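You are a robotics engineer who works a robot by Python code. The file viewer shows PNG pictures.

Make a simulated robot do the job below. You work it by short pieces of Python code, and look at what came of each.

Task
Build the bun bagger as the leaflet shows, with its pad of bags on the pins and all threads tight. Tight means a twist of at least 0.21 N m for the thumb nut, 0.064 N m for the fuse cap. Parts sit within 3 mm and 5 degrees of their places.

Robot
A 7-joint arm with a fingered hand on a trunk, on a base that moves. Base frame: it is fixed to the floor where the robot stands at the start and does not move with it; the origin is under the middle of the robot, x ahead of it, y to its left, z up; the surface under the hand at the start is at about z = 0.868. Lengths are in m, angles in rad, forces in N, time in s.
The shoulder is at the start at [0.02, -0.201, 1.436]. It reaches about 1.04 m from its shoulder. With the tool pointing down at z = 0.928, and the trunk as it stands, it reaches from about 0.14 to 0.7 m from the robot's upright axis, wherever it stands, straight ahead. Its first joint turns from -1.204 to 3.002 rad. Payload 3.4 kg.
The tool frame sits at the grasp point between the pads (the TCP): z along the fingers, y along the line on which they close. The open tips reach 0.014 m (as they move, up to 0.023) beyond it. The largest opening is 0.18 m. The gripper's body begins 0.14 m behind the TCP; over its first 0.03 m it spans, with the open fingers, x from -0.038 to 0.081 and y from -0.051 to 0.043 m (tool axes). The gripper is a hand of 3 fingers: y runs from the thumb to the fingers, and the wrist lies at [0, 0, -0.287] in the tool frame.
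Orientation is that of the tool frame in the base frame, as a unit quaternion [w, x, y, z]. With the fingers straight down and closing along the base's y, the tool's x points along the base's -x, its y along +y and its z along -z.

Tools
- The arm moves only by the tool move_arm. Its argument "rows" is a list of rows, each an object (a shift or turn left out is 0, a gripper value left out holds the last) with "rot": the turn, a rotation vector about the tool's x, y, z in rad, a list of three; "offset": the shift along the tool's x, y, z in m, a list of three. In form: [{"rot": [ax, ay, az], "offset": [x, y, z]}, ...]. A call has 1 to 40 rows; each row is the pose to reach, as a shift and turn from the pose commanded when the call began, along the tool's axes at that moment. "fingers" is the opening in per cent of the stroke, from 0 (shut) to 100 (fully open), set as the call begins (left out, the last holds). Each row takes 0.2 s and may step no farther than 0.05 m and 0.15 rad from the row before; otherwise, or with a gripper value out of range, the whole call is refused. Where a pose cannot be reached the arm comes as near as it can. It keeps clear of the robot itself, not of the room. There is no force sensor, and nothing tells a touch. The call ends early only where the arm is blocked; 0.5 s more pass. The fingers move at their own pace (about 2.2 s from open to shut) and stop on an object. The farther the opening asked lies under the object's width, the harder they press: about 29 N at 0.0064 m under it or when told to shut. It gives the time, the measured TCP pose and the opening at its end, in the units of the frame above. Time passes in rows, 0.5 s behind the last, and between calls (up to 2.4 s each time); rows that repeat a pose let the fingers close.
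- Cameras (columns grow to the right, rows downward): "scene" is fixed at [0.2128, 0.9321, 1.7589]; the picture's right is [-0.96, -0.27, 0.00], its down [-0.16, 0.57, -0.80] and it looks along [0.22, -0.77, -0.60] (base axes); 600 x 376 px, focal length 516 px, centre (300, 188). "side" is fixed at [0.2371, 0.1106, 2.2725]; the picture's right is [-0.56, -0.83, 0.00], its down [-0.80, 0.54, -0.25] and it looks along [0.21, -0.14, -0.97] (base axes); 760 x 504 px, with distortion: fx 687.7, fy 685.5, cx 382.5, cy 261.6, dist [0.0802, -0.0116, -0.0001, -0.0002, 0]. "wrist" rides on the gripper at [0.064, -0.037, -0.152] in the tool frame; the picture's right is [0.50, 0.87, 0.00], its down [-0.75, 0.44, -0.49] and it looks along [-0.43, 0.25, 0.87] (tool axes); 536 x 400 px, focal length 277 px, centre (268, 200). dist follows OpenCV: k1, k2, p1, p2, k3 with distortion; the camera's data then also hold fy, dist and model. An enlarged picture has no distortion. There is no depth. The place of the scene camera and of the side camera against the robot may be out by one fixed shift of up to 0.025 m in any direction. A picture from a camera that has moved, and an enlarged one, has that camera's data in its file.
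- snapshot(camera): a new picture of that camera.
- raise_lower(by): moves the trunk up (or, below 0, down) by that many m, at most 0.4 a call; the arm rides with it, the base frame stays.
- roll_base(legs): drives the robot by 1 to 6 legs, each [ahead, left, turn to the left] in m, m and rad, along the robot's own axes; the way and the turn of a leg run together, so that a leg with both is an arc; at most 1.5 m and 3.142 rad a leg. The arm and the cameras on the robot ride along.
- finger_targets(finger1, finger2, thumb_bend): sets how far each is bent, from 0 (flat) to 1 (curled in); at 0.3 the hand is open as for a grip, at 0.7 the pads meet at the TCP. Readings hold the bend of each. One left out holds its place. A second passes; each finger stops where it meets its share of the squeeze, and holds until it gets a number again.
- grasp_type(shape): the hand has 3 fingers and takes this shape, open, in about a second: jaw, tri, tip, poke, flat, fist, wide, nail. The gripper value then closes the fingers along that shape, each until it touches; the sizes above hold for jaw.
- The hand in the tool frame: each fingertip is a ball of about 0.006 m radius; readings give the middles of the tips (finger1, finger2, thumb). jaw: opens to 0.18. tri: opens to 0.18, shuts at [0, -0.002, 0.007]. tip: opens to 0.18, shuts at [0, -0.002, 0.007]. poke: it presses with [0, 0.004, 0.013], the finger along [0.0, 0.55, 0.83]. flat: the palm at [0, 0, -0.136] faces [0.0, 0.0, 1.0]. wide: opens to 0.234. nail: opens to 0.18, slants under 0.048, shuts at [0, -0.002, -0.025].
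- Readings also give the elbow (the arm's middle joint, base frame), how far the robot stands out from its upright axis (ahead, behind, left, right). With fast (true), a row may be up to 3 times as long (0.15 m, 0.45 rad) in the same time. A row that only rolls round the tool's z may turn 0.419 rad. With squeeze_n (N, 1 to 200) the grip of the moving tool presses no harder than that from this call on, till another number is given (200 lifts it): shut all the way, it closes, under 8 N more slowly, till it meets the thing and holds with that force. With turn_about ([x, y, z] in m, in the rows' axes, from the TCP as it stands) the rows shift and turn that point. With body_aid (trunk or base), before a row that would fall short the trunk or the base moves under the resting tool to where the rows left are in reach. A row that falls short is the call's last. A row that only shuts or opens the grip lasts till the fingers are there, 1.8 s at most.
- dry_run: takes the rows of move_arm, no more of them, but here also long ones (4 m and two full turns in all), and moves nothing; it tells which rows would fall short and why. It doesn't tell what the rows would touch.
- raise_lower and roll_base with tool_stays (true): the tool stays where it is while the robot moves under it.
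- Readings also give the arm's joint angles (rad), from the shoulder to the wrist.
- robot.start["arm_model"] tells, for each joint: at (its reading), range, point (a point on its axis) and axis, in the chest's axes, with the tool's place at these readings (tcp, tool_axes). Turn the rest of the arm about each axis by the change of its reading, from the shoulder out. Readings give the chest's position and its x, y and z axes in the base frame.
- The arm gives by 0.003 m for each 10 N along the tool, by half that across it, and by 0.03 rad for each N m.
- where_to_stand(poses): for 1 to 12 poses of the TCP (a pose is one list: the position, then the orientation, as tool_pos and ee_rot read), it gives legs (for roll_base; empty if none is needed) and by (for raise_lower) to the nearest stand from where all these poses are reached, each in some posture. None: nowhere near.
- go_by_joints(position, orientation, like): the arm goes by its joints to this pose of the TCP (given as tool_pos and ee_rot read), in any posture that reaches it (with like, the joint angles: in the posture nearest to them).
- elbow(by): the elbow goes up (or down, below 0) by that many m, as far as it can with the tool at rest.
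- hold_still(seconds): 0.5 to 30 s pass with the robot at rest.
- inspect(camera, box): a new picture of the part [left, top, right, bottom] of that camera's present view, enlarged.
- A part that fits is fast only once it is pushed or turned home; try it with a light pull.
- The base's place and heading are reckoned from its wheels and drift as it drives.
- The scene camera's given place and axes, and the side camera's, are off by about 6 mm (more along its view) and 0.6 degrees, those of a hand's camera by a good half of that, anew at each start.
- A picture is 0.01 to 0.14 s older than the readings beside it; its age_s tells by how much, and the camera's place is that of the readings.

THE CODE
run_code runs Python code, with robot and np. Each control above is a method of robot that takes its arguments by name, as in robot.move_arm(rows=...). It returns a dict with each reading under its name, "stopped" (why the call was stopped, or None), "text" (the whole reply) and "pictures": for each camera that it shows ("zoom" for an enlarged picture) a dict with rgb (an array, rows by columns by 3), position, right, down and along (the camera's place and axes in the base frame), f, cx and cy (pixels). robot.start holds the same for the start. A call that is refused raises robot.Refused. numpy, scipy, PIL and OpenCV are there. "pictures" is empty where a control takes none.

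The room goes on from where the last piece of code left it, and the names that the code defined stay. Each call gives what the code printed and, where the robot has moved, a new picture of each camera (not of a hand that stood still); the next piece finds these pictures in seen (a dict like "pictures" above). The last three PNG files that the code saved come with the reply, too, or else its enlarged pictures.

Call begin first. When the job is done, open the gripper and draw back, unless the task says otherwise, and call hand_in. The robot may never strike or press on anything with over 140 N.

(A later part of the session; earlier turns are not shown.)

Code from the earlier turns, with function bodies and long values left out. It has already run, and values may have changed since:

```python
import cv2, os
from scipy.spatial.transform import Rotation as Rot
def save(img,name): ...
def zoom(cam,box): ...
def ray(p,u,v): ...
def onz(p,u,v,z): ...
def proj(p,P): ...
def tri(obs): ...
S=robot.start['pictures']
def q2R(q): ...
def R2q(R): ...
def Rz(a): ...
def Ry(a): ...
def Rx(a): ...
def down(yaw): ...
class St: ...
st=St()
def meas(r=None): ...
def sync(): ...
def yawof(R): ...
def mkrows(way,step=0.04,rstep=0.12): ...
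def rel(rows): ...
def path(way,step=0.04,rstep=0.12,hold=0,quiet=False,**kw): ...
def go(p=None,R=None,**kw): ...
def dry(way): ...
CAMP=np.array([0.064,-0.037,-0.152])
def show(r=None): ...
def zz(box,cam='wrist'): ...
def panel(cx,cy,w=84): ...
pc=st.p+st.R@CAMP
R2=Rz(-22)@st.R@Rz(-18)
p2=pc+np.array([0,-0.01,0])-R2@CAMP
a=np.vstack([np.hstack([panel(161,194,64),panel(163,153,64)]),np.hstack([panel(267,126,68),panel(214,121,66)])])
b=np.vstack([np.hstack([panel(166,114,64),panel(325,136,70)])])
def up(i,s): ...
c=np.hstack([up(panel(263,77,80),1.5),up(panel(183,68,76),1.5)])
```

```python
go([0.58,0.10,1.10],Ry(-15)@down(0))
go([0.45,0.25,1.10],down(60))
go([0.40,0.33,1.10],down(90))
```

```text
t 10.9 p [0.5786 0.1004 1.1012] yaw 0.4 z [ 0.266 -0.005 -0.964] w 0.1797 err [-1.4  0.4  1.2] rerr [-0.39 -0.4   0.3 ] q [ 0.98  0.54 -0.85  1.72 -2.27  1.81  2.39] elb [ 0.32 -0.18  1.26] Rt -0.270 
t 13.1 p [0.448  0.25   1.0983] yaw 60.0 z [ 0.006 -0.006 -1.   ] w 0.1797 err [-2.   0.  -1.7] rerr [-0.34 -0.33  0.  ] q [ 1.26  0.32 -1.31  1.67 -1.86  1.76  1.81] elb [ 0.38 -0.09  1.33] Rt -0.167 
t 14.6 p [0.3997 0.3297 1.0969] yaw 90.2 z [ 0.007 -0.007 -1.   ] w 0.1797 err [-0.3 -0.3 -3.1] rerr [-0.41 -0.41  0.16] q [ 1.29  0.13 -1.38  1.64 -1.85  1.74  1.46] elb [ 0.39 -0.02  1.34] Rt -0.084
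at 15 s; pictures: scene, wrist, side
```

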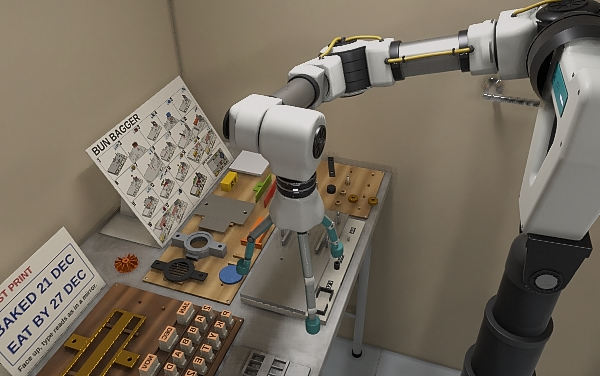

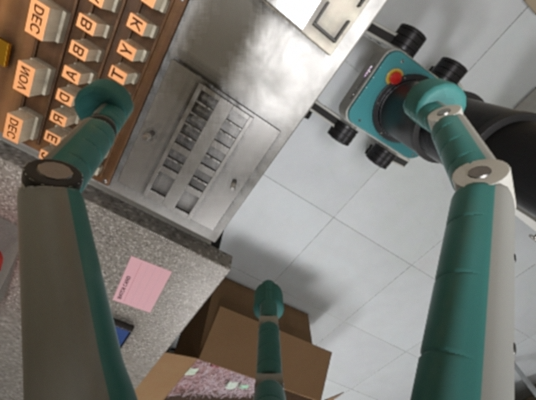

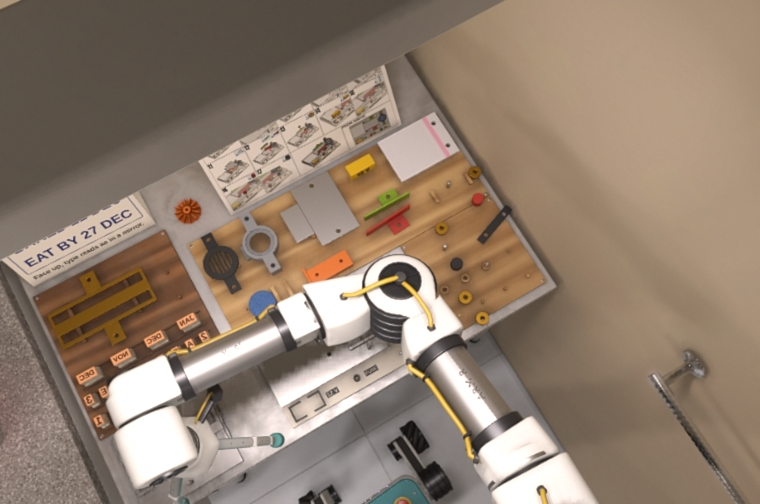

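```python
z=zoom('side',[410,150,540,236]); z2=zoom('side',[420,240,550,330]); z3=zoom('side',[330,130,460,240]); z4=zoom('side',[170,165,370,300])
save(np.vstack([np.hstack([z['rgb'],z3['rgb']]),np.hstack([z2['rgb'],z4['rgb']])]),'a.png')
save(np.hstack([zoom('scene',[270,280,370,343])['rgb'],zoom('scene',[215,190,365,290])['rgb']]),'b.png')
```

```text
at 15 s; pictures: a.png, b.png
```

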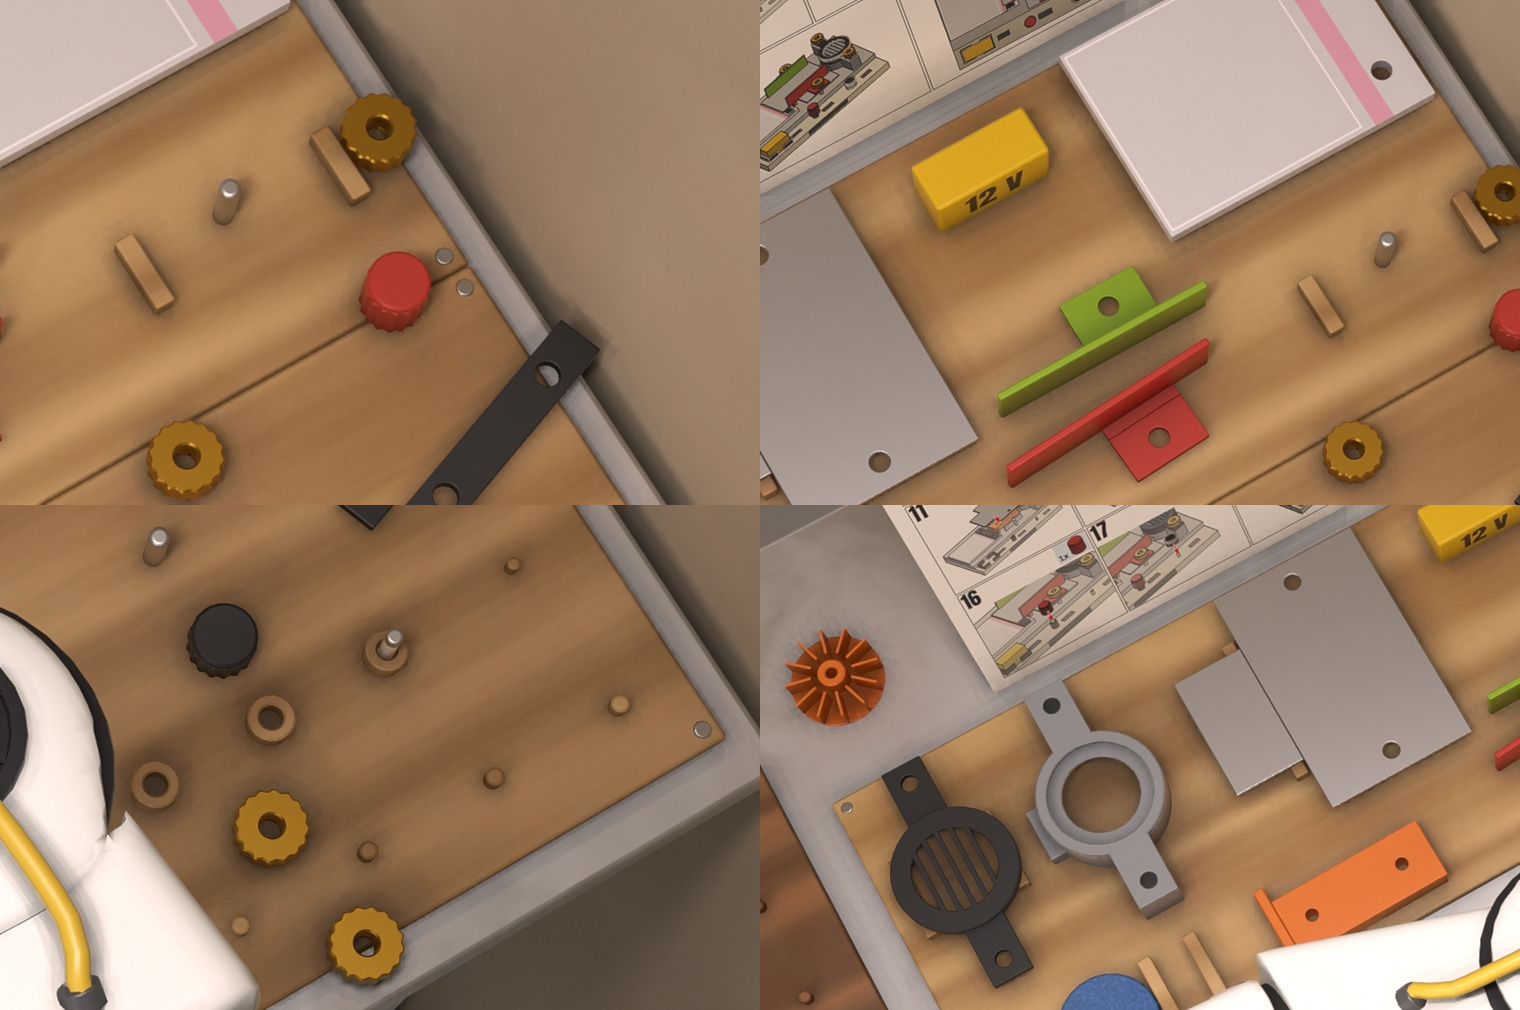

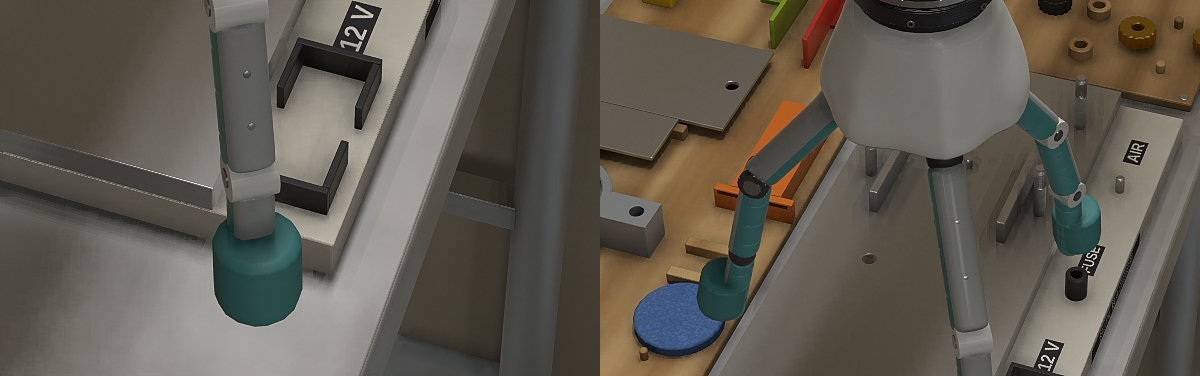

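```python
def grip(pct,n=1,**kw):
    r=robot.move_arm(rows=[dict(offset=[0,0,0],rot=[0,0,0])]*n,fingers=float(pct),**kw); st.r=r
    return r
def zp(cam,P,w):
    p=robot.start['pictures'][cam] if cam!='wrist' else None
    if p is None:
        R=meas()[1]; p=dict(position=meas()[0]+R@CAMP,right=R@np.array([0.5,0.866,0]),down=R@np.array([-0.754,0.435,-0.492]),along=R@np.array([-0.426,0.246,0.870]),f=276.6,cx=268,cy=200)
    W,H={'scene':(600,376),'side':(760,504),'wrist':(536,400)}[cam]
    u,v=proj(p,P)[0]; h=w*H/W
    u=min(max(u,w/2),W-w/2); v=min(max(v,h/2),H-h/2)
    return zoom(cam,[round(u-w/2),round(v-h/2),round(u+w/2),round(v+h/2)])
def pad(i,H=400,W=None):
    o=np.zeros((H,W or i.shape[1],3),np.uint8); o[:i.shape[0],:i.shape[1]]=i[:H,:(W or i.shape[1])]; return o
ims=[]
for shape,pct in [('jaw',15),('jaw',0),('nail',20),('nail',0)]:
    if st.r['shape']!=shape: st.r=robot.grasp_type(shape=shape)
    r=grip(pct,8); print(shape,pct,r['width'],r['bend'],r['fingertips'])
    ims.append(np.hstack([pad(zp('scene',st.p+[0,0,0.02],110)['rgb']),zp('wrist',st.p,200)['rgb']]))
save(np.vstack(ims[:2]),'a.png');save(np.vstack(ims[2:]),'b.png')
```

```text
jaw 15 0.0256 [0.64, 0.64, 0.64] [[0.0164, 0.0096, 0.007], [-0.0169, 0.01, 0.0074], [0.0003, -0.0202, 0.008]]
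jaw 0 0.0 [0.7, 0.7, 0.72] [[0.0034, 0.0048, 0.0066], [-0.0029, 0.0049, 0.0071], [-0.0002, -0.0009, 0.0053]]
nail 20 0.0361 [0.67, 0.67, 0.48] [[0.021, 0.0118, -0.0253], [-0.0207, 0.0126, -0.0252], [-0.0001, -0.024, -0.0247]]
nail 0 0.0 [0.75, 0.75, 0.51] [[0.0042, 0.004, -0.0256], [-0.0038, 0.0031, -0.0263], [0.0004, -0.0016, -0.026]]
at 28 s; pictures: scene, wrist, side, a.png, b.png
```

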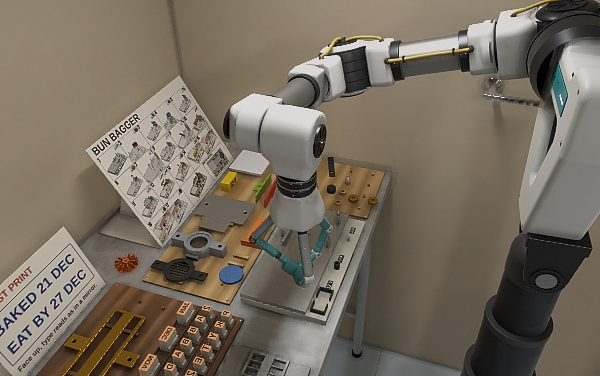

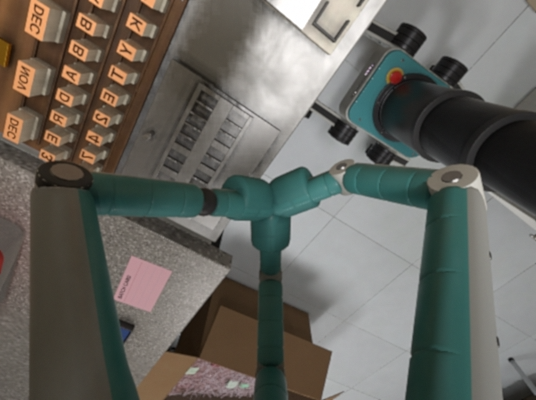

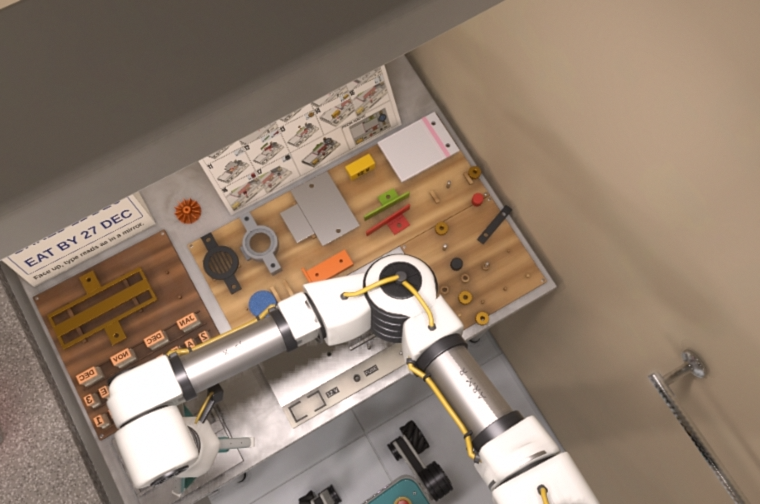

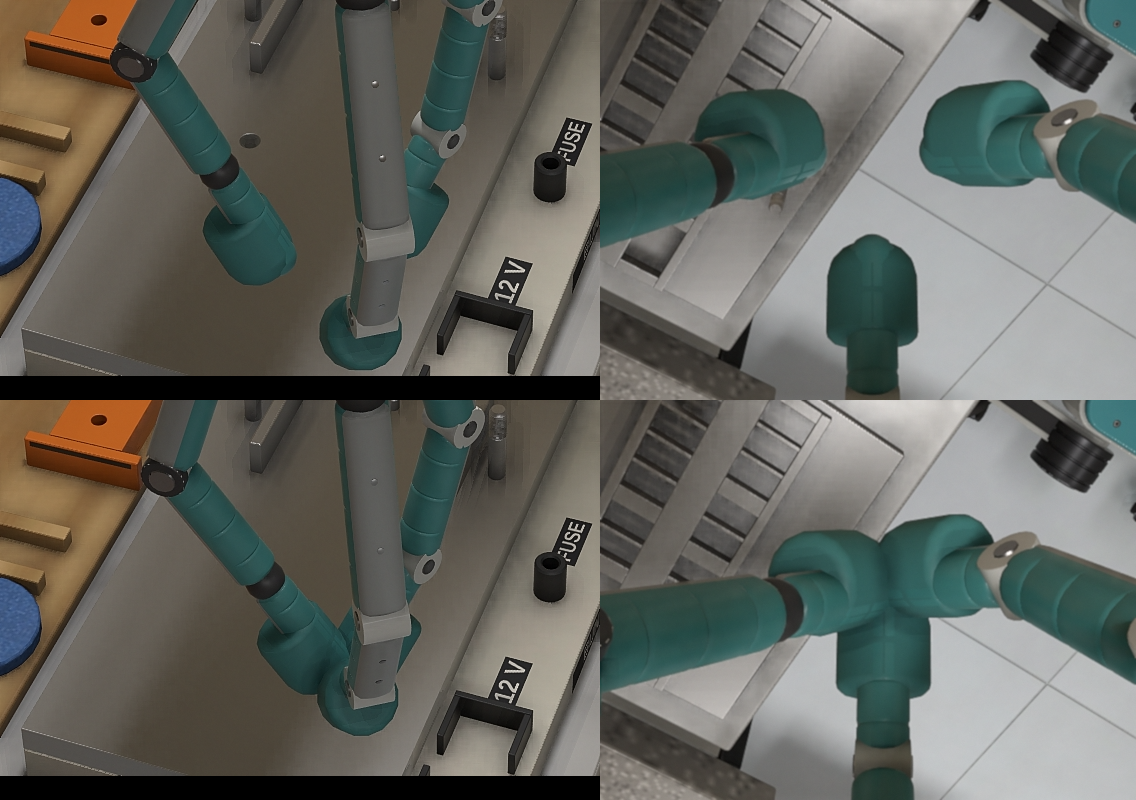

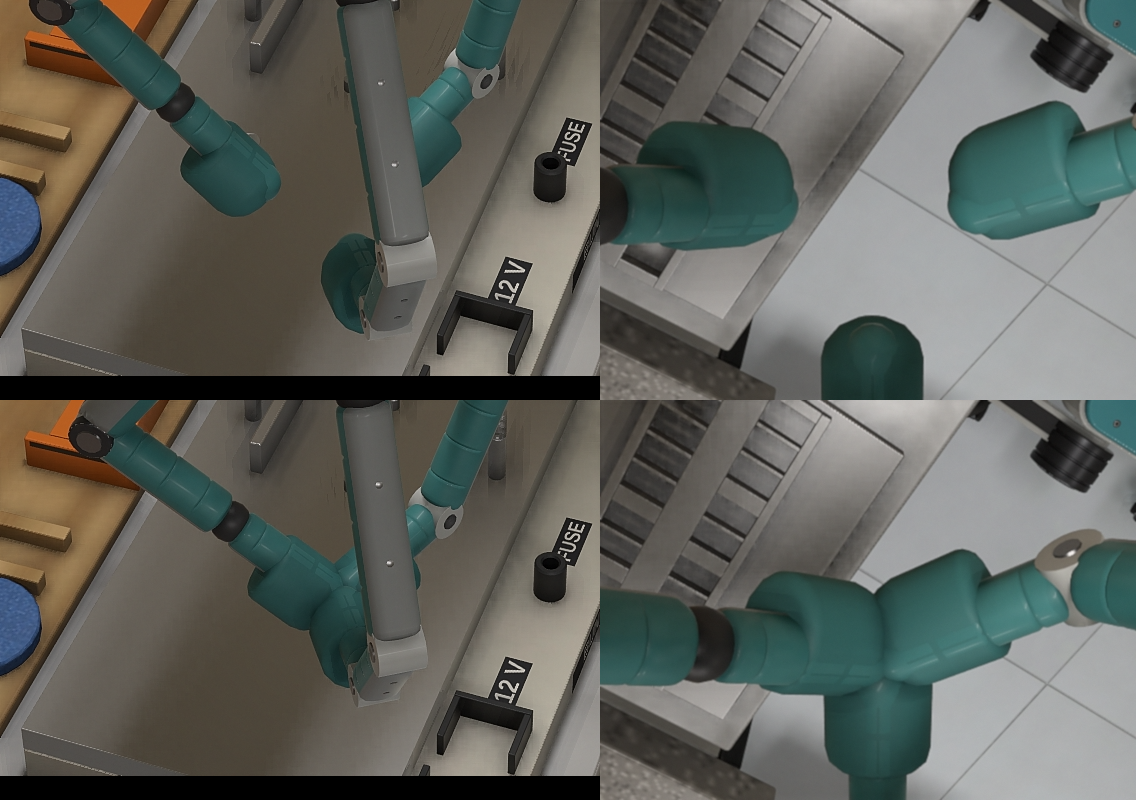

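```python
import time
from scipy.optimize import least_squares, minimize
AM=robot.start['arm_model']; Q0=np.array(AM['at']); QR=np.array(AM['range']); JP=np.array(AM['point']); JA=np.array(AM['axis']); JA/=np.linalg.norm(JA,axis=1)[:,None]
TC0=np.array(AM['tcp']); TR0=np.array(AM['tool_axes']).T
def fk(q,cp,cR=np.eye(3)):
    R=np.eye(3);t=np.zeros(3);pts=[];ax=[]
    for i in range(7):
        pts.append(cp+cR@(R@JP[i]+t)); ax.append(cR@R@JA[i])
        Ri=Rot.from_rotvec(JA[i]*(q[i]-Q0[i])).as_matrix()
        t=R@(JP[i]-Ri@JP[i])+t; R=R@Ri
    return cp+cR@(R@TC0+t), cR@R@TR0, np.array(pts), np.array(ax)
def chest(r=None):
    r=r or st.r; return np.array(r['chest position']),np.array(r['chest axes']).T
r=st.r; p,R,pts,ax=fk(np.array(r['joint angles']),*chest()); print(p,meas()[0],pts[3],r['elbow'],Rot.from_matrix(R@meas()[1].T).as_rotvec())
def ik(p,R,q0,cp,cR=np.eye(3),w=0.003):
    def f(q):
        a,b,_,_=fk(q,cp,cR)
        return np.r_[a-p,0.3*Rot.from_matrix(b@R.T).as_rotvec(),w*(q-q0)]
    s=least_squares(f,np.clip(q0,QR[:,0]+1e-3,QR[:,1]-1e-3),bounds=(QR[:,0],QR[:,1]))
    return s.x,np.linalg.norm(s.fun[:6])
Sd=S['side']
T=dict(imp=(188,210),hous=(259,242),gril=(220,263),filt=(263,304),duct=(329,270),plate=(325,208),batt=(360,165),green=(387,205),red=(390,221),pad=(415,152),nutA=(475,173),cap=(478,199),bar=(494,224),pin1=(449,183),pin2=(445,246),nutB=(442,228),knob=(457,263),fuse=(487,264),nutC=(465,297),nutD=(482,318),shaft=(393,300),fuseh=(357,378),bath=(307,406),air=(402,353),hole1=(315,327),hole2=(329,354))
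T={k:onz(Sd,*v,0.89) for k,v in T.items()}
for k,v in T.items(): print(k,np.round(v,3))
for bx,by,bz in [(0.0,0.2,1.436),(0.05,0.3,1.436),(0.1,0.3,1.436),(0.1,0.35,1.40),(0.14,0.33,1.40)]:
    out=[]
    for k,v in T.items():
        q,e=ik(v,down(20),np.array([1.1,0.3,-1.0,1.5,-2.0,1.8,2.0]),np.array([bx,by,bz]))
        el=fk(q,np.array([bx,by,bz]))[2][3]
        out.append('%s:%s%.2f'%(k,'X' if e>0.002 else '',el[1]))
    print(bx,by,bz,' '.join(out))
```

```text
[0.39656039 0.33180041 1.09918178] [0.3996 0.3293 1.0971] [ 0.39212631 -0.01896302  1.3370032 ] [0.3917, -0.0212, 1.3368] [-0.00403981 -0.00506693 -0.00134237]
imp [0.858 0.187 0.89 ]
hous [0.715 0.1   0.89 ]
gril [0.721 0.19  0.89 ]
filt [0.598 0.162 0.89 ]
duct [0.583 0.012 0.89 ]
plate [ 0.702 -0.055  0.89 ]
batt [ 0.742 -0.17   0.89 ]
green [ 0.634 -0.167  0.89 ]
red [ 0.601 -0.153  0.89 ]
pad [ 0.701 -0.285  0.89 ]
nutA [ 0.589 -0.365  0.89 ]
cap [ 0.538 -0.335  0.89 ]
bar [ 0.474 -0.33   0.89 ]
pin1 [ 0.602 -0.305  0.89 ]
pin2 [ 0.492 -0.217  0.89 ]
nutB [ 0.527 -0.235  0.89 ]
knob [ 0.448 -0.217  0.89 ]
fuse [ 0.411 -0.267  0.89 ]
nutC [ 0.38  -0.189  0.89 ]
nutD [ 0.325 -0.192  0.89 ]
shaft [ 0.457 -0.063  0.89 ]
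fuseh [0.366 0.085 0.89 ]
bath [0.375 0.196 0.89 ]
air [ 0.357 -0.017  0.89 ]
hole1 [0.498 0.1   0.89 ]
hole2 [0.437 0.106 0.89 ]
0.0 0.2 1.436 imp:X0.05 hous:X0.02 gril:X0.07 filt:-0.07 duct:-0.18 plate:-0.08 batt:X-0.11 green:-0.21 red:-0.23 pad:X-0.17 nutA:-0.24 cap:-0.30 bar:-0.34 pin1:-0.25 pin2:-0.32 nutB:-0.30 knob:-0.34 fuse:-0.36 nutC:-0.36 nutD:-0.37 shaft:-0.29 fuseh:-0.24 bath:-0.14 air:-0.31 hole1:-0.18 hole2:-0.20
0.05 0.3 1.436 imp:X0.11 hous:-0.02 gril:0.05 filt:-0.08 duct:-0.16 plate:-0.09 batt:X-0.06 green:-0.16 red:-0.19 pad:X-0.11 nutA:X-0.15 cap:-0.22 bar:-0.25 pin1:-0.17 pin2:-0.25 nutB:-0.23 knob:-0.27 fuse:-0.27 nutC:-0.28 nutD:-0.28 shaft:-0.24 fuseh:-0.22 bath:-0.14 air:-0.26 hole1:-0.16 hole2:-0.18
0.1 0.3 1.436 imp:X0.11 hous:-0.06 gril:-0.01 filt:-0.10 duct:-0.19 plate:-0.13 batt:-0.10 green:-0.20 red:-0.22 pad:X-0.11 nutA:-0.21 cap:-0.25 bar:-0.27 pin1:-0.22 pin2:-0.27 nutB:-0.26 knob:-0.28 fuse:-0.28 nutC:-0.28 nutD:-0.28 shaft:-0.26 fuseh:-0.23 bath:-0.15 air:-0.27 hole1:-0.18 hole2:-0.20
0.1 0.35 1.4 imp:X0.14 hous:-0.05 gril:0.00 filt:-0.09 duct:-0.16 plate:-0.11 batt:-0.05 green:-0.16 red:-0.18 pad:X-0.09 nutA:-0.15 cap:-0.20 bar:-0.22 pin1:-0.17 pin2:-0.22 nutB:-0.21 knob:-0.23 fuse:-0.23 nutC:-0.23 nutD:-0.23 shaft:-0.22 fuseh:-0.21 bath:-0.14 air:-0.23 hole1:-0.16 hole2:-0.18
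0.14 0.33 1.4 imp:0.12 hous:-0.09 gril:-0.03 filt:-0.12 duct:-0.19 plate:-0.15 batt:-0.13 green:-0.20 red:-0.22 pad:-0.15 nutA:-0.21 cap:-0.24 bar:-0.25 pin1:-0.22 pin2:-0.25 nutB:-0.24 knob:-0.25 fuse:-0.25 nutC:-0.25 nutD:-0.25 shaft:-0.25 fuseh:-0.23 bath:-0.15 air:-0.25 hole1:-0.19 hole2:-0.20
at 28 s; pictures: none, as the robot has not moved
```

```python
print('foot',onz(Sd,243,476,0.0),onz(Sd,475,340,0.0),onz(S['scene'],357,354,0.0))
for uv in [(465,388),(445,415),(480,400),(510,440),(357,460),(385,450)]: print(uv,onz(Sd,*uv,0.08))
print('table',onz(Sd,130,500,0.868),onz(Sd,557,286,0.868),onz(Sd,250,470,0.868))
st.r=robot.grasp_type(shape='jaw')
save(zoom('side',[160,360,480,504])['rgb'],'a.png')
save(zoom('wrist',[180,20,480,300])['rgb'],'b.png')
```

```text
foot [0.39478332 0.5300082  0.        ] [ 0.33505171 -0.32363696  0.        ] [ 0.33928179 -0.33705416  0.        ]
(465, 388) [ 0.2266989  -0.19361633  0.08      ]
(445, 415) [ 0.19422934 -0.09393665  0.08      ]
(480, 400) [ 0.17099312 -0.21090558  0.08      ]
(510, 440) [ 0.02352523 -0.21639037  0.08      ]
(357, 460) [0.23475064 0.20568315 0.08      ]
(385, 450) [0.21135887 0.1186743  0.08      ]
table [0.41823934 0.56729485 0.868     ] [ 0.29499262 -0.36549945  0.868     ] [0.33644224 0.3531027  0.868     ]
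at 29 s; pictures: scene, wrist, side, a.png, b.png
```

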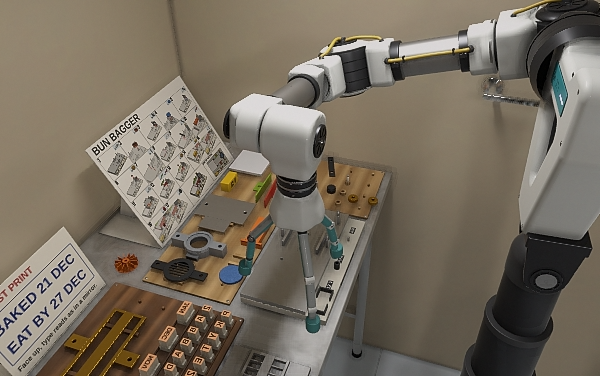

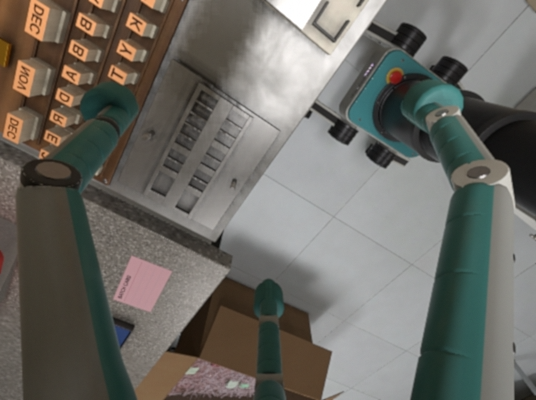

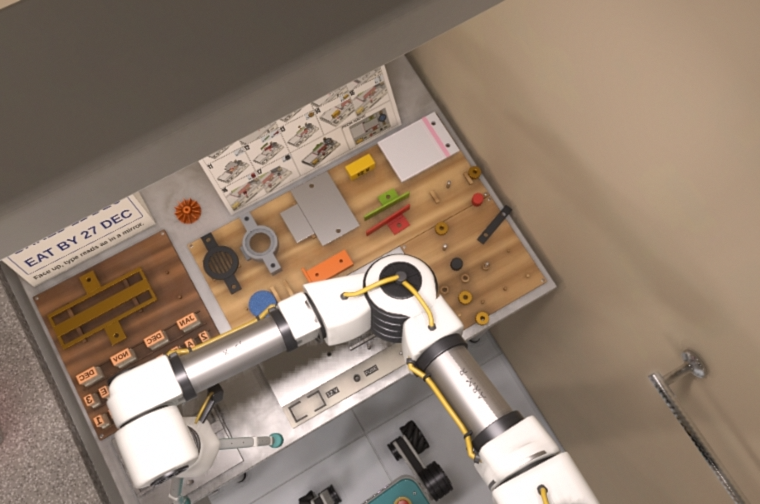

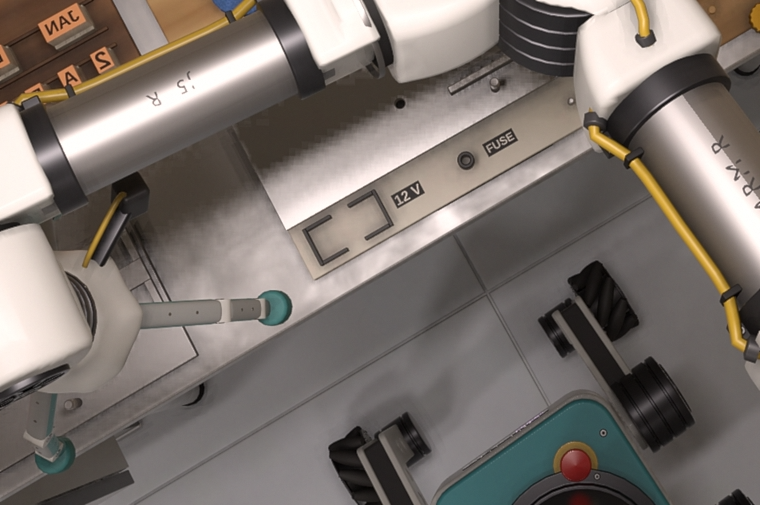

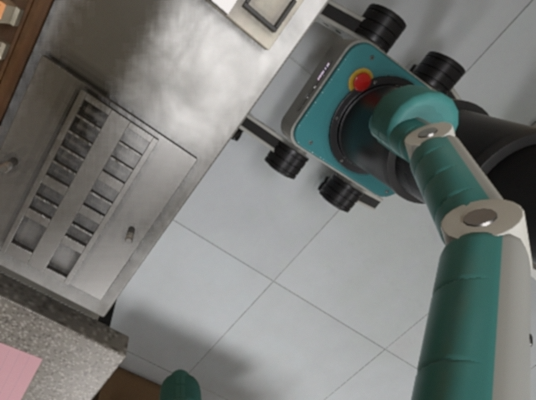

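```python
for bx,by,bz,h in [(0.07,0.30,1.40,25),(0.06,0.30,1.436,25),(0.05,0.28,1.40,30),(0.05,0.30,1.38,35)]:
    out=[]
    for k,v in T.items():
        q,e=ik(v,down(20),np.array([0.9,0.7,-1.0,1.5,-2.0,1.8,2.0]),np.array([bx,by,bz]),Rz(h))
        el=fk(q,np.array([bx,by,bz]),Rz(h))[2][3]
        out.append('%s:%s%.2f/%.1f'%(k,'X' if e>0.002 else '',el[1],q[3]))
    print(bx,by,bz,h,' '.join(out))
```

```text
0.07 0.3 1.4 25 imp:0.09/0.4 hous:-0.11/1.3 gril:-0.05/1.3 filt:-0.13/1.7 duct:-0.20/1.7 plate:-0.17/1.2 batt:-0.16/0.8 green:-0.21/1.3 red:-0.22/1.4 pad:-0.17/0.6 nutA:-0.22/0.9 cap:-0.24/1.1 bar:-0.26/1.3 pin1:-0.22/1.0 pin2:-0.25/1.6 nutB:-0.24/1.4 knob:-0.25/1.7 fuse:-0.26/1.6 nutC:-0.25/1.9 nutD:-0.17/2.0 shaft:-0.23/2.0 fuseh:-0.21/2.3 bath:-0.15/2.3 air:-0.23/2.2 hole1:-0.19/2.0 hole2:-0.20/2.2
0.06 0.3 1.436 25 imp:X0.14/0.0 hous:-0.09/1.2 gril:-0.04/1.2 filt:-0.12/1.6 duct:-0.19/1.6 plate:-0.16/1.1 batt:-0.13/0.6 green:-0.20/1.2 red:-0.21/1.3 pad:-0.14/0.3 nutA:-0.21/0.6 cap:-0.23/1.1 bar:-0.25/1.2 pin1:-0.21/0.9 pin2:-0.24/1.5 nutB:-0.23/1.4 knob:-0.25/1.6 fuse:-0.26/1.5 nutC:-0.25/1.8 nutD:-0.18/1.9 shaft:-0.23/1.9 fuseh:-0.20/2.2 bath:-0.15/2.2 air:-0.23/2.2 hole1:-0.18/1.9 hole2:-0.19/2.1
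0.05 0.28 1.4 30 imp:0.10/0.3 hous:-0.11/1.3 gril:-0.05/1.2 filt:-0.13/1.7 duct:-0.20/1.7 plate:-0.18/1.2 batt:-0.16/0.8 green:-0.21/1.3 red:-0.22/1.4 pad:-0.18/0.6 nutA:-0.22/0.9 cap:-0.26/1.1 bar:-0.27/1.3 pin1:-0.23/1.1 pin2:-0.26/1.6 nutB:-0.25/1.5 knob:-0.26/1.7 fuse:-0.27/1.6 nutC:-0.26/1.9 nutD:-0.18/2.0 shaft:-0.23/2.0 fuseh:-0.21/2.3 bath:-0.15/2.3 air:-0.23/2.3 hole1:-0.19/2.0 hole2:-0.19/2.2
0.05 0.3 1.38 35 imp:0.07/0.6 hous:-0.11/1.3 gril:-0.06/1.3 filt:-0.12/1.8 duct:-0.18/1.7 plate:-0.15/1.3 batt:-0.14/0.8 green:-0.19/1.3 red:-0.20/1.4 pad:-0.16/0.6 nutA:-0.21/0.8 cap:-0.23/1.1 bar:-0.23/1.3 pin1:-0.22/1.0 pin2:-0.24/1.6 nutB:-0.23/1.4 knob:-0.24/1.7 fuse:-0.23/1.6 nutC:-0.11/1.9 nutD:-0.14/2.0 shaft:-0.21/2.0 fuseh:-0.18/2.4 bath:-0.13/2.4 air:-0.20/2.3 hole1:-0.17/2.0 hole2:-0.17/2.2
at 29 s; pictures: none, as the robot has not moved
```

```python
r=robot.roll_base(legs=[[0,0,0.47],[0.12,0.078,0]]); st.r=r; print(r['text'])
r=robot.raise_lower(by=-0.035); st.r=r
r=robot.hold_still(seconds=2); st.r=r; sync(); print(r['text'])
```

```text
clock: 32.7
tool_pos: [0.3675, 0.6225, 1.0968]
ee_rot: [-0.001, 0.851, -0.525, 0.007]
width: 0.1795
shape: jaw
bend: [0.3, 0.3, 0.3]
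fingertips: [[0.0826, 0.0476, 0.0068], [-0.0831, 0.0484, 0.0069], [0.0002, -0.0964, 0.007]]
joint angles: [1.288, 0.148, -1.377, 1.665, -1.848, 1.744, 1.464]
elbow: [0.5236, 0.2954, 1.337]
trunk travel left (down, up): [-0.543, -0.001]
robot x, y, heading: [0.0728, 0.321, 0.466]
stands out: [0.505, 0.273, 0.27, 0.278]
chest position: [0.0705, 0.3356, 1.4372]
chest axes: [[0.8927, 0.4507, -0.002], [-0.4507, 0.8926, -0.0086], [-0.0021, 0.0085, 1.0]]
clock: 35.9
tool_pos: [0.3641, 0.6292, 1.062]
ee_rot: [0.0, 0.852, -0.523, 0.007]
width: 0.1795
shape: jaw
bend: [0.3, 0.3, 0.3]
fingertips: [[0.0826, 0.0476, 0.0068], [-0.0831, 0.0484, 0.0069], [0.0002, -0.0964, 0.007]]
joint angles: [1.339, 0.117, -1.44, 1.628, -1.808, 1.695, 1.482]
elbow: [0.5197, 0.3118, 1.3162]
trunk travel left (down, up): [-0.508, 0.034]
robot x, y, heading: [0.0706, 0.3266, 0.466]
stands out: [0.505, 0.274, 0.269, 0.275]
chest position: [0.0742, 0.3287, 1.4031]
chest axes: [[0.8926, 0.4508, -0.0039], [-0.4508, 0.8926, -0.0016], [0.0027, 0.0032, 1.0]]
at 36 s; pictures: scene, wrist, side
```

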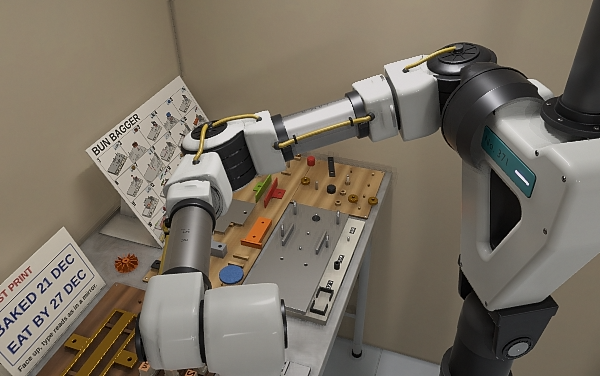

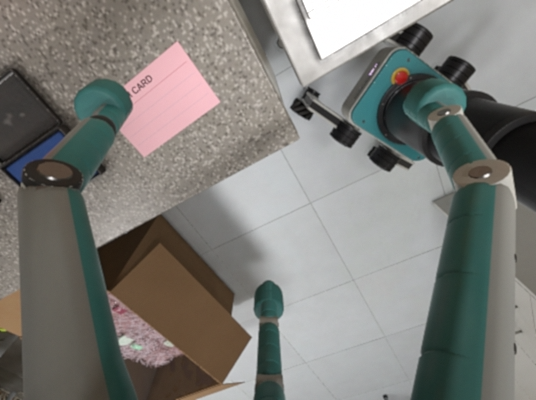

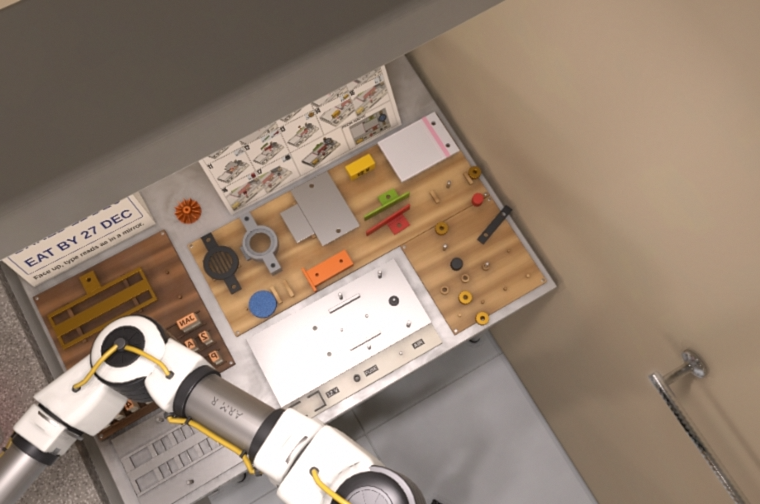

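```python
import pickle
SZ={'scene':(600,376),'side':(760,504),'wrist':(536,400)}
def mosaic(cam,box,k=4):
    W,H=SZ[cam]; tw,th=W/k,H/k
    l,t,r_,b=box
    nx=int(np.ceil((r_-l-4)/(tw-4)-1e-9)); ny=int(np.ceil((b-t-4)/(th-4)-1e-9))
    xs=np.linspace(l,r_-tw,nx) if nx>1 else [min(max((l+r_-tw)/2,0),W-tw)]; ys=np.linspace(t,b-th,ny) if ny>1 else [min(max((t+b-th)/2,0),H-th)]
    tiles=[robot.inspect(camera=cam,box=[float(x),float(y),float(x+tw),float(y+th)])['pictures']['zoom'] for y in ys for x in xs]
    f=tiles[0]['f']
    x0=min(-z['cx']*f/z['f'] for z in tiles); x1=max((W-z['cx'])*f/z['f'] for z in tiles)
    y0=min(-z['cy']*f/z['f'] for z in tiles); y1=max((H-z['cy'])*f/z['f'] for z in tiles)
    out=np.zeros((int(y1-y0),int(x1-x0),3),np.float32); wt=np.zeros(out.shape[:2],np.float32)
    wy=np.minimum(np.arange(H)+.5,H-np.arange(H)-.5); wx=np.minimum(np.arange(W)+.5,W-np.arange(W)-.5); w0=np.minimum(wy[:,None],wx[None,:]).astype(np.float32)
    for z in tiles:
        s=f/z['f']; M=np.array([[s,0,-x0-s*z['cx']+0.5*(s-1)],[0,s,-y0-s*z['cy']+0.5*(s-1)]])
        w=cv2.warpAffine(w0,M,out.shape[1::-1]); out+=cv2.warpAffine(z['rgb'].astype(np.float32),M,out.shape[1::-1],flags=cv2.INTER_CUBIC,borderMode=cv2.BORDER_REPLICATE)*w[...,None]; wt+=w
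    p={k_:tiles[0][k_] for k_ in ('position','right','down','along')}
    p.update(f=f,cx=-x0,cy=-y0,rgb=np.clip(out/np.maximum(wt,1e-6)[...,None],0,255).astype(np.uint8),cam=cam,tool=meas())
    return p
t0=time.time()
z=robot.inspect(camera='side',box=[200.5,100.25,390.5,226.25])['pictures']['zoom']; print({k:v for k,v in z.items() if k!='rgb'})
Mside=mosaic('side',[160,90,570,440],4); print(time.time()-t0, Mside['rgb'].shape)
Mscene=mosaic('scene',[200,130,400,330],5)
save(Mside['rgb'],'a.png'); save(Mscene['rgb'],'b.png')
```

```text
{'position': array([0.2371, 0.1106, 2.2725]), 'right': array([-0.5572, -0.8304,  0.    ]), 'down': array([-0.8035,  0.5392, -0.2522]), 'along': array([ 0.2094, -0.1405, -0.9677]), 'f': 2756.5, 'cx': 726.4, 'cy': 646.1, 'age_s': 0.052}
18.08370018005371 (1399, 1637, 3)
at 36 s; pictures: a.png, b.png
```

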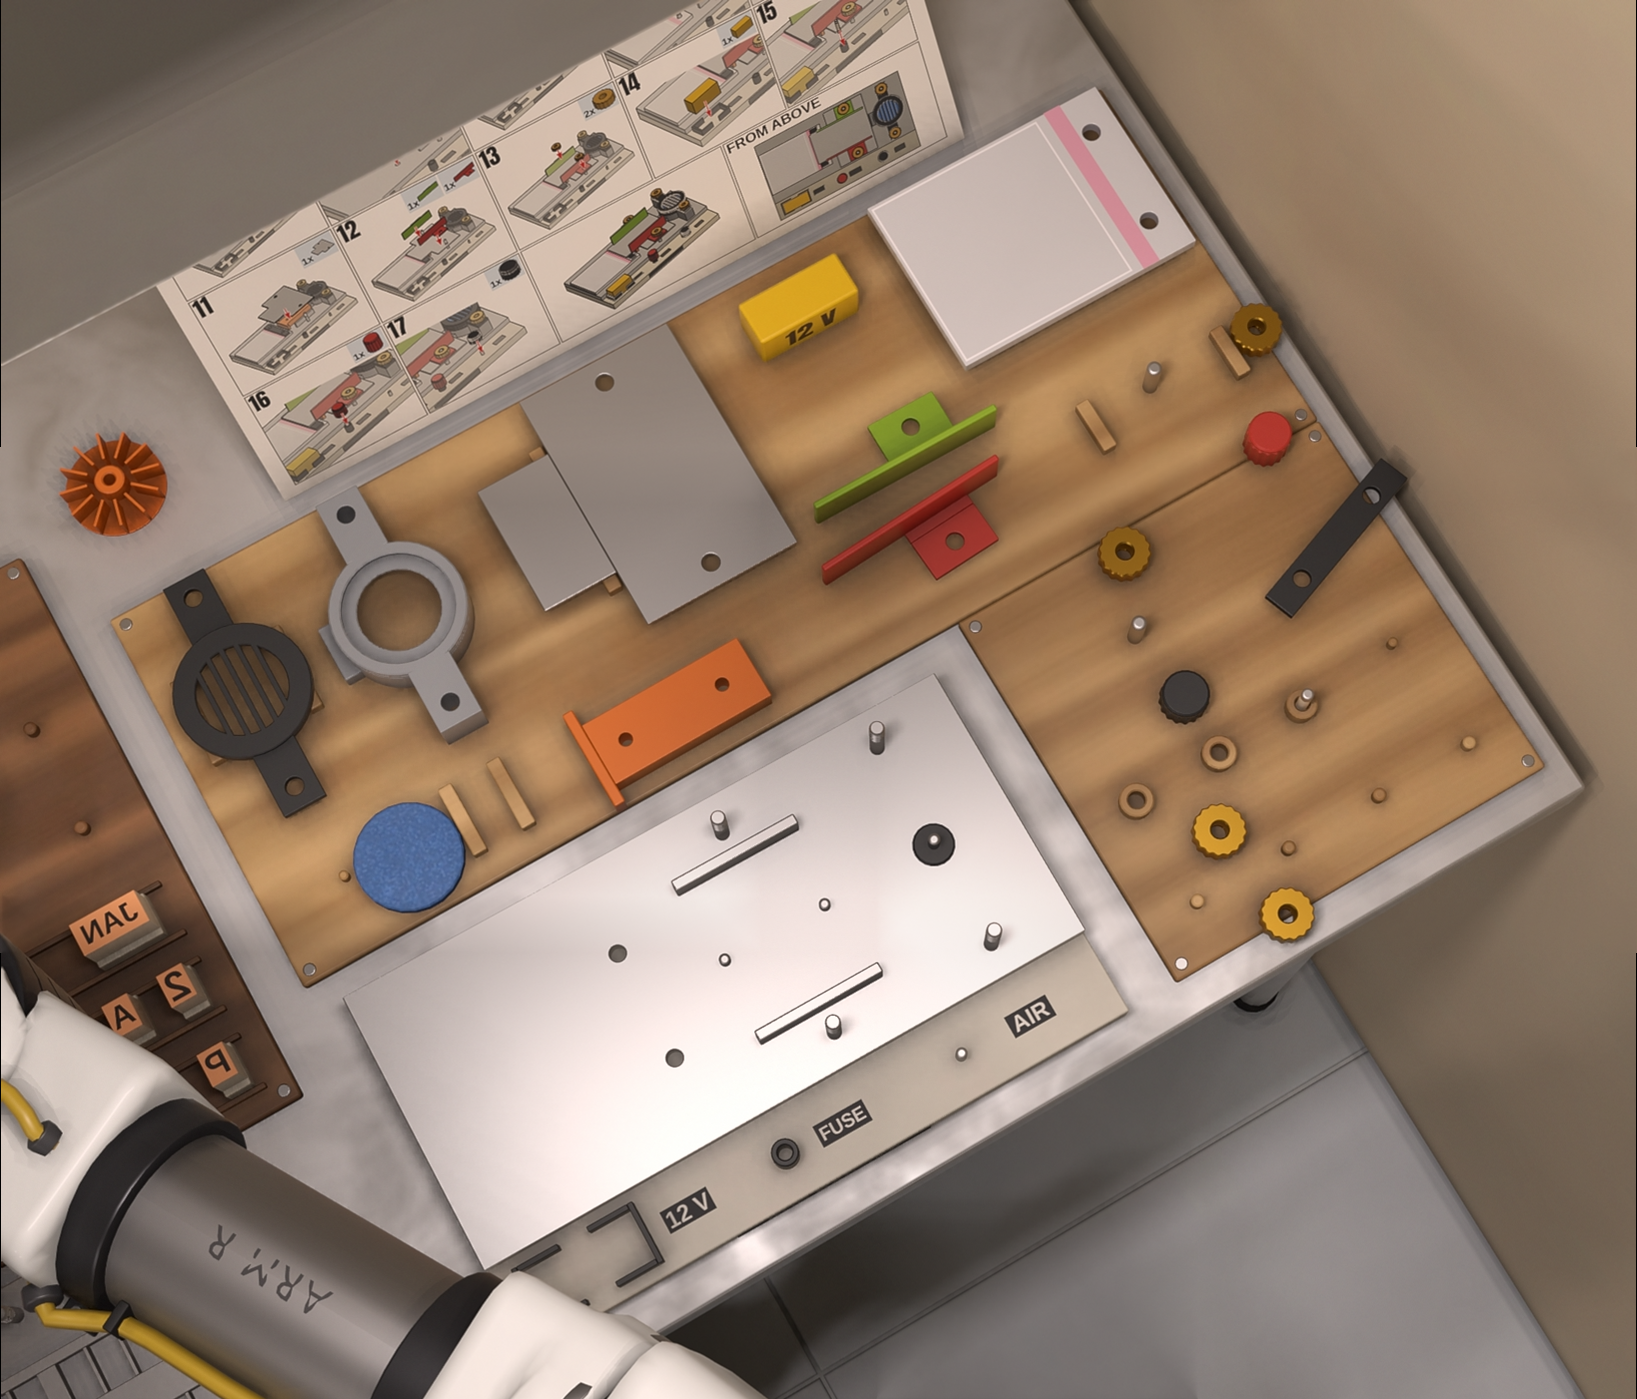

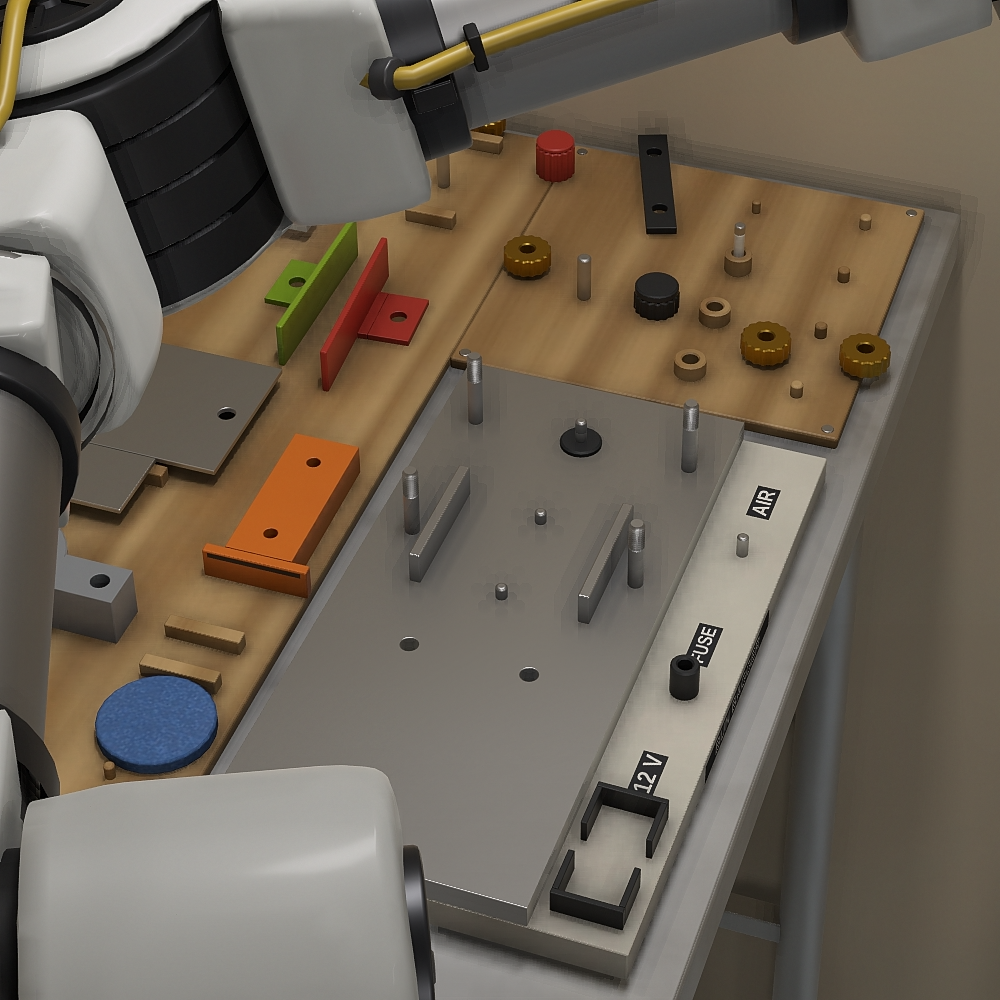

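```python
def settle(s=0.6):
    st.r=robot.hold_still(seconds=s); return st.r
V=[]
def survey(p,R,box=[70,0,466,280],k=3):
    r=go(p,R,quiet=True)
    if r['stopped']: raise Exception('stopped')
    settle(0.8); show()
    m=mosaic('wrist',box,k); V.append(m); return m
go([0.45,0.35,1.06],down(110)); sync()
survey([0.50,0.16,1.04],down(120))
survey([0.50,0.08,1.04],down(200))
survey([0.48,0.04,1.04],down(260))
save(V[0]['rgb'],'a.png');save(V[1]['rgb'],'b.png');save(V[2]['rgb'],'c.png')
```

```text
t 39.1 p [0.4535 0.3394 1.0586] yaw 109.7 z [ 0.     0.007 -1.   ] w 0.1795 err [  3.5 -10.6  -1.4] rerr [ 0.41 -0.01 -0.3 ] q [ 1.28  0.95 -1.39  2.21 -1.74  1.62  1.36] elb [ 0.53 -0.    1.34] Rt -0.256 
t 42.4 p [0.5024 0.1623 1.0417] yaw 120.2 z [-0.002  0.001 -1.   ] w 0.1795 err [2.4 2.3 1.7] rerr [0.06 0.1  0.16] q [ 1.21  1.53 -1.41  2.23 -1.71  1.43  0.65] elb [ 0.39 -0.17  1.39] Rt -0.346 
t 46.4 p [0.5017 0.0798 1.0417] yaw -160.0 z [ 0.  0. -1.] w 0.1795 err [ 1.7 -0.2  1.7] rerr [-0.   -0.    0.04] q [ 1.12  1.77 -1.38  2.21 -1.66  1.32 -0.99] elb [ 0.32 -0.21  1.43] Rt -0.344 
t 49.8 p [0.4824 0.041  1.0414] yaw -99.8 z [-0.004  0.002 -1.   ] w 0.1795 err [2.4 1.  1.4] rerr [0.1  0.24 0.18] q [ 1.14  1.91 -1.45  2.23 -1.64  1.25 -2.16] elb [ 0.27 -0.22  1.45] Rt -0.331
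at 50 s; pictures: scene, wrist, side, a.png, b.png, c.png
```

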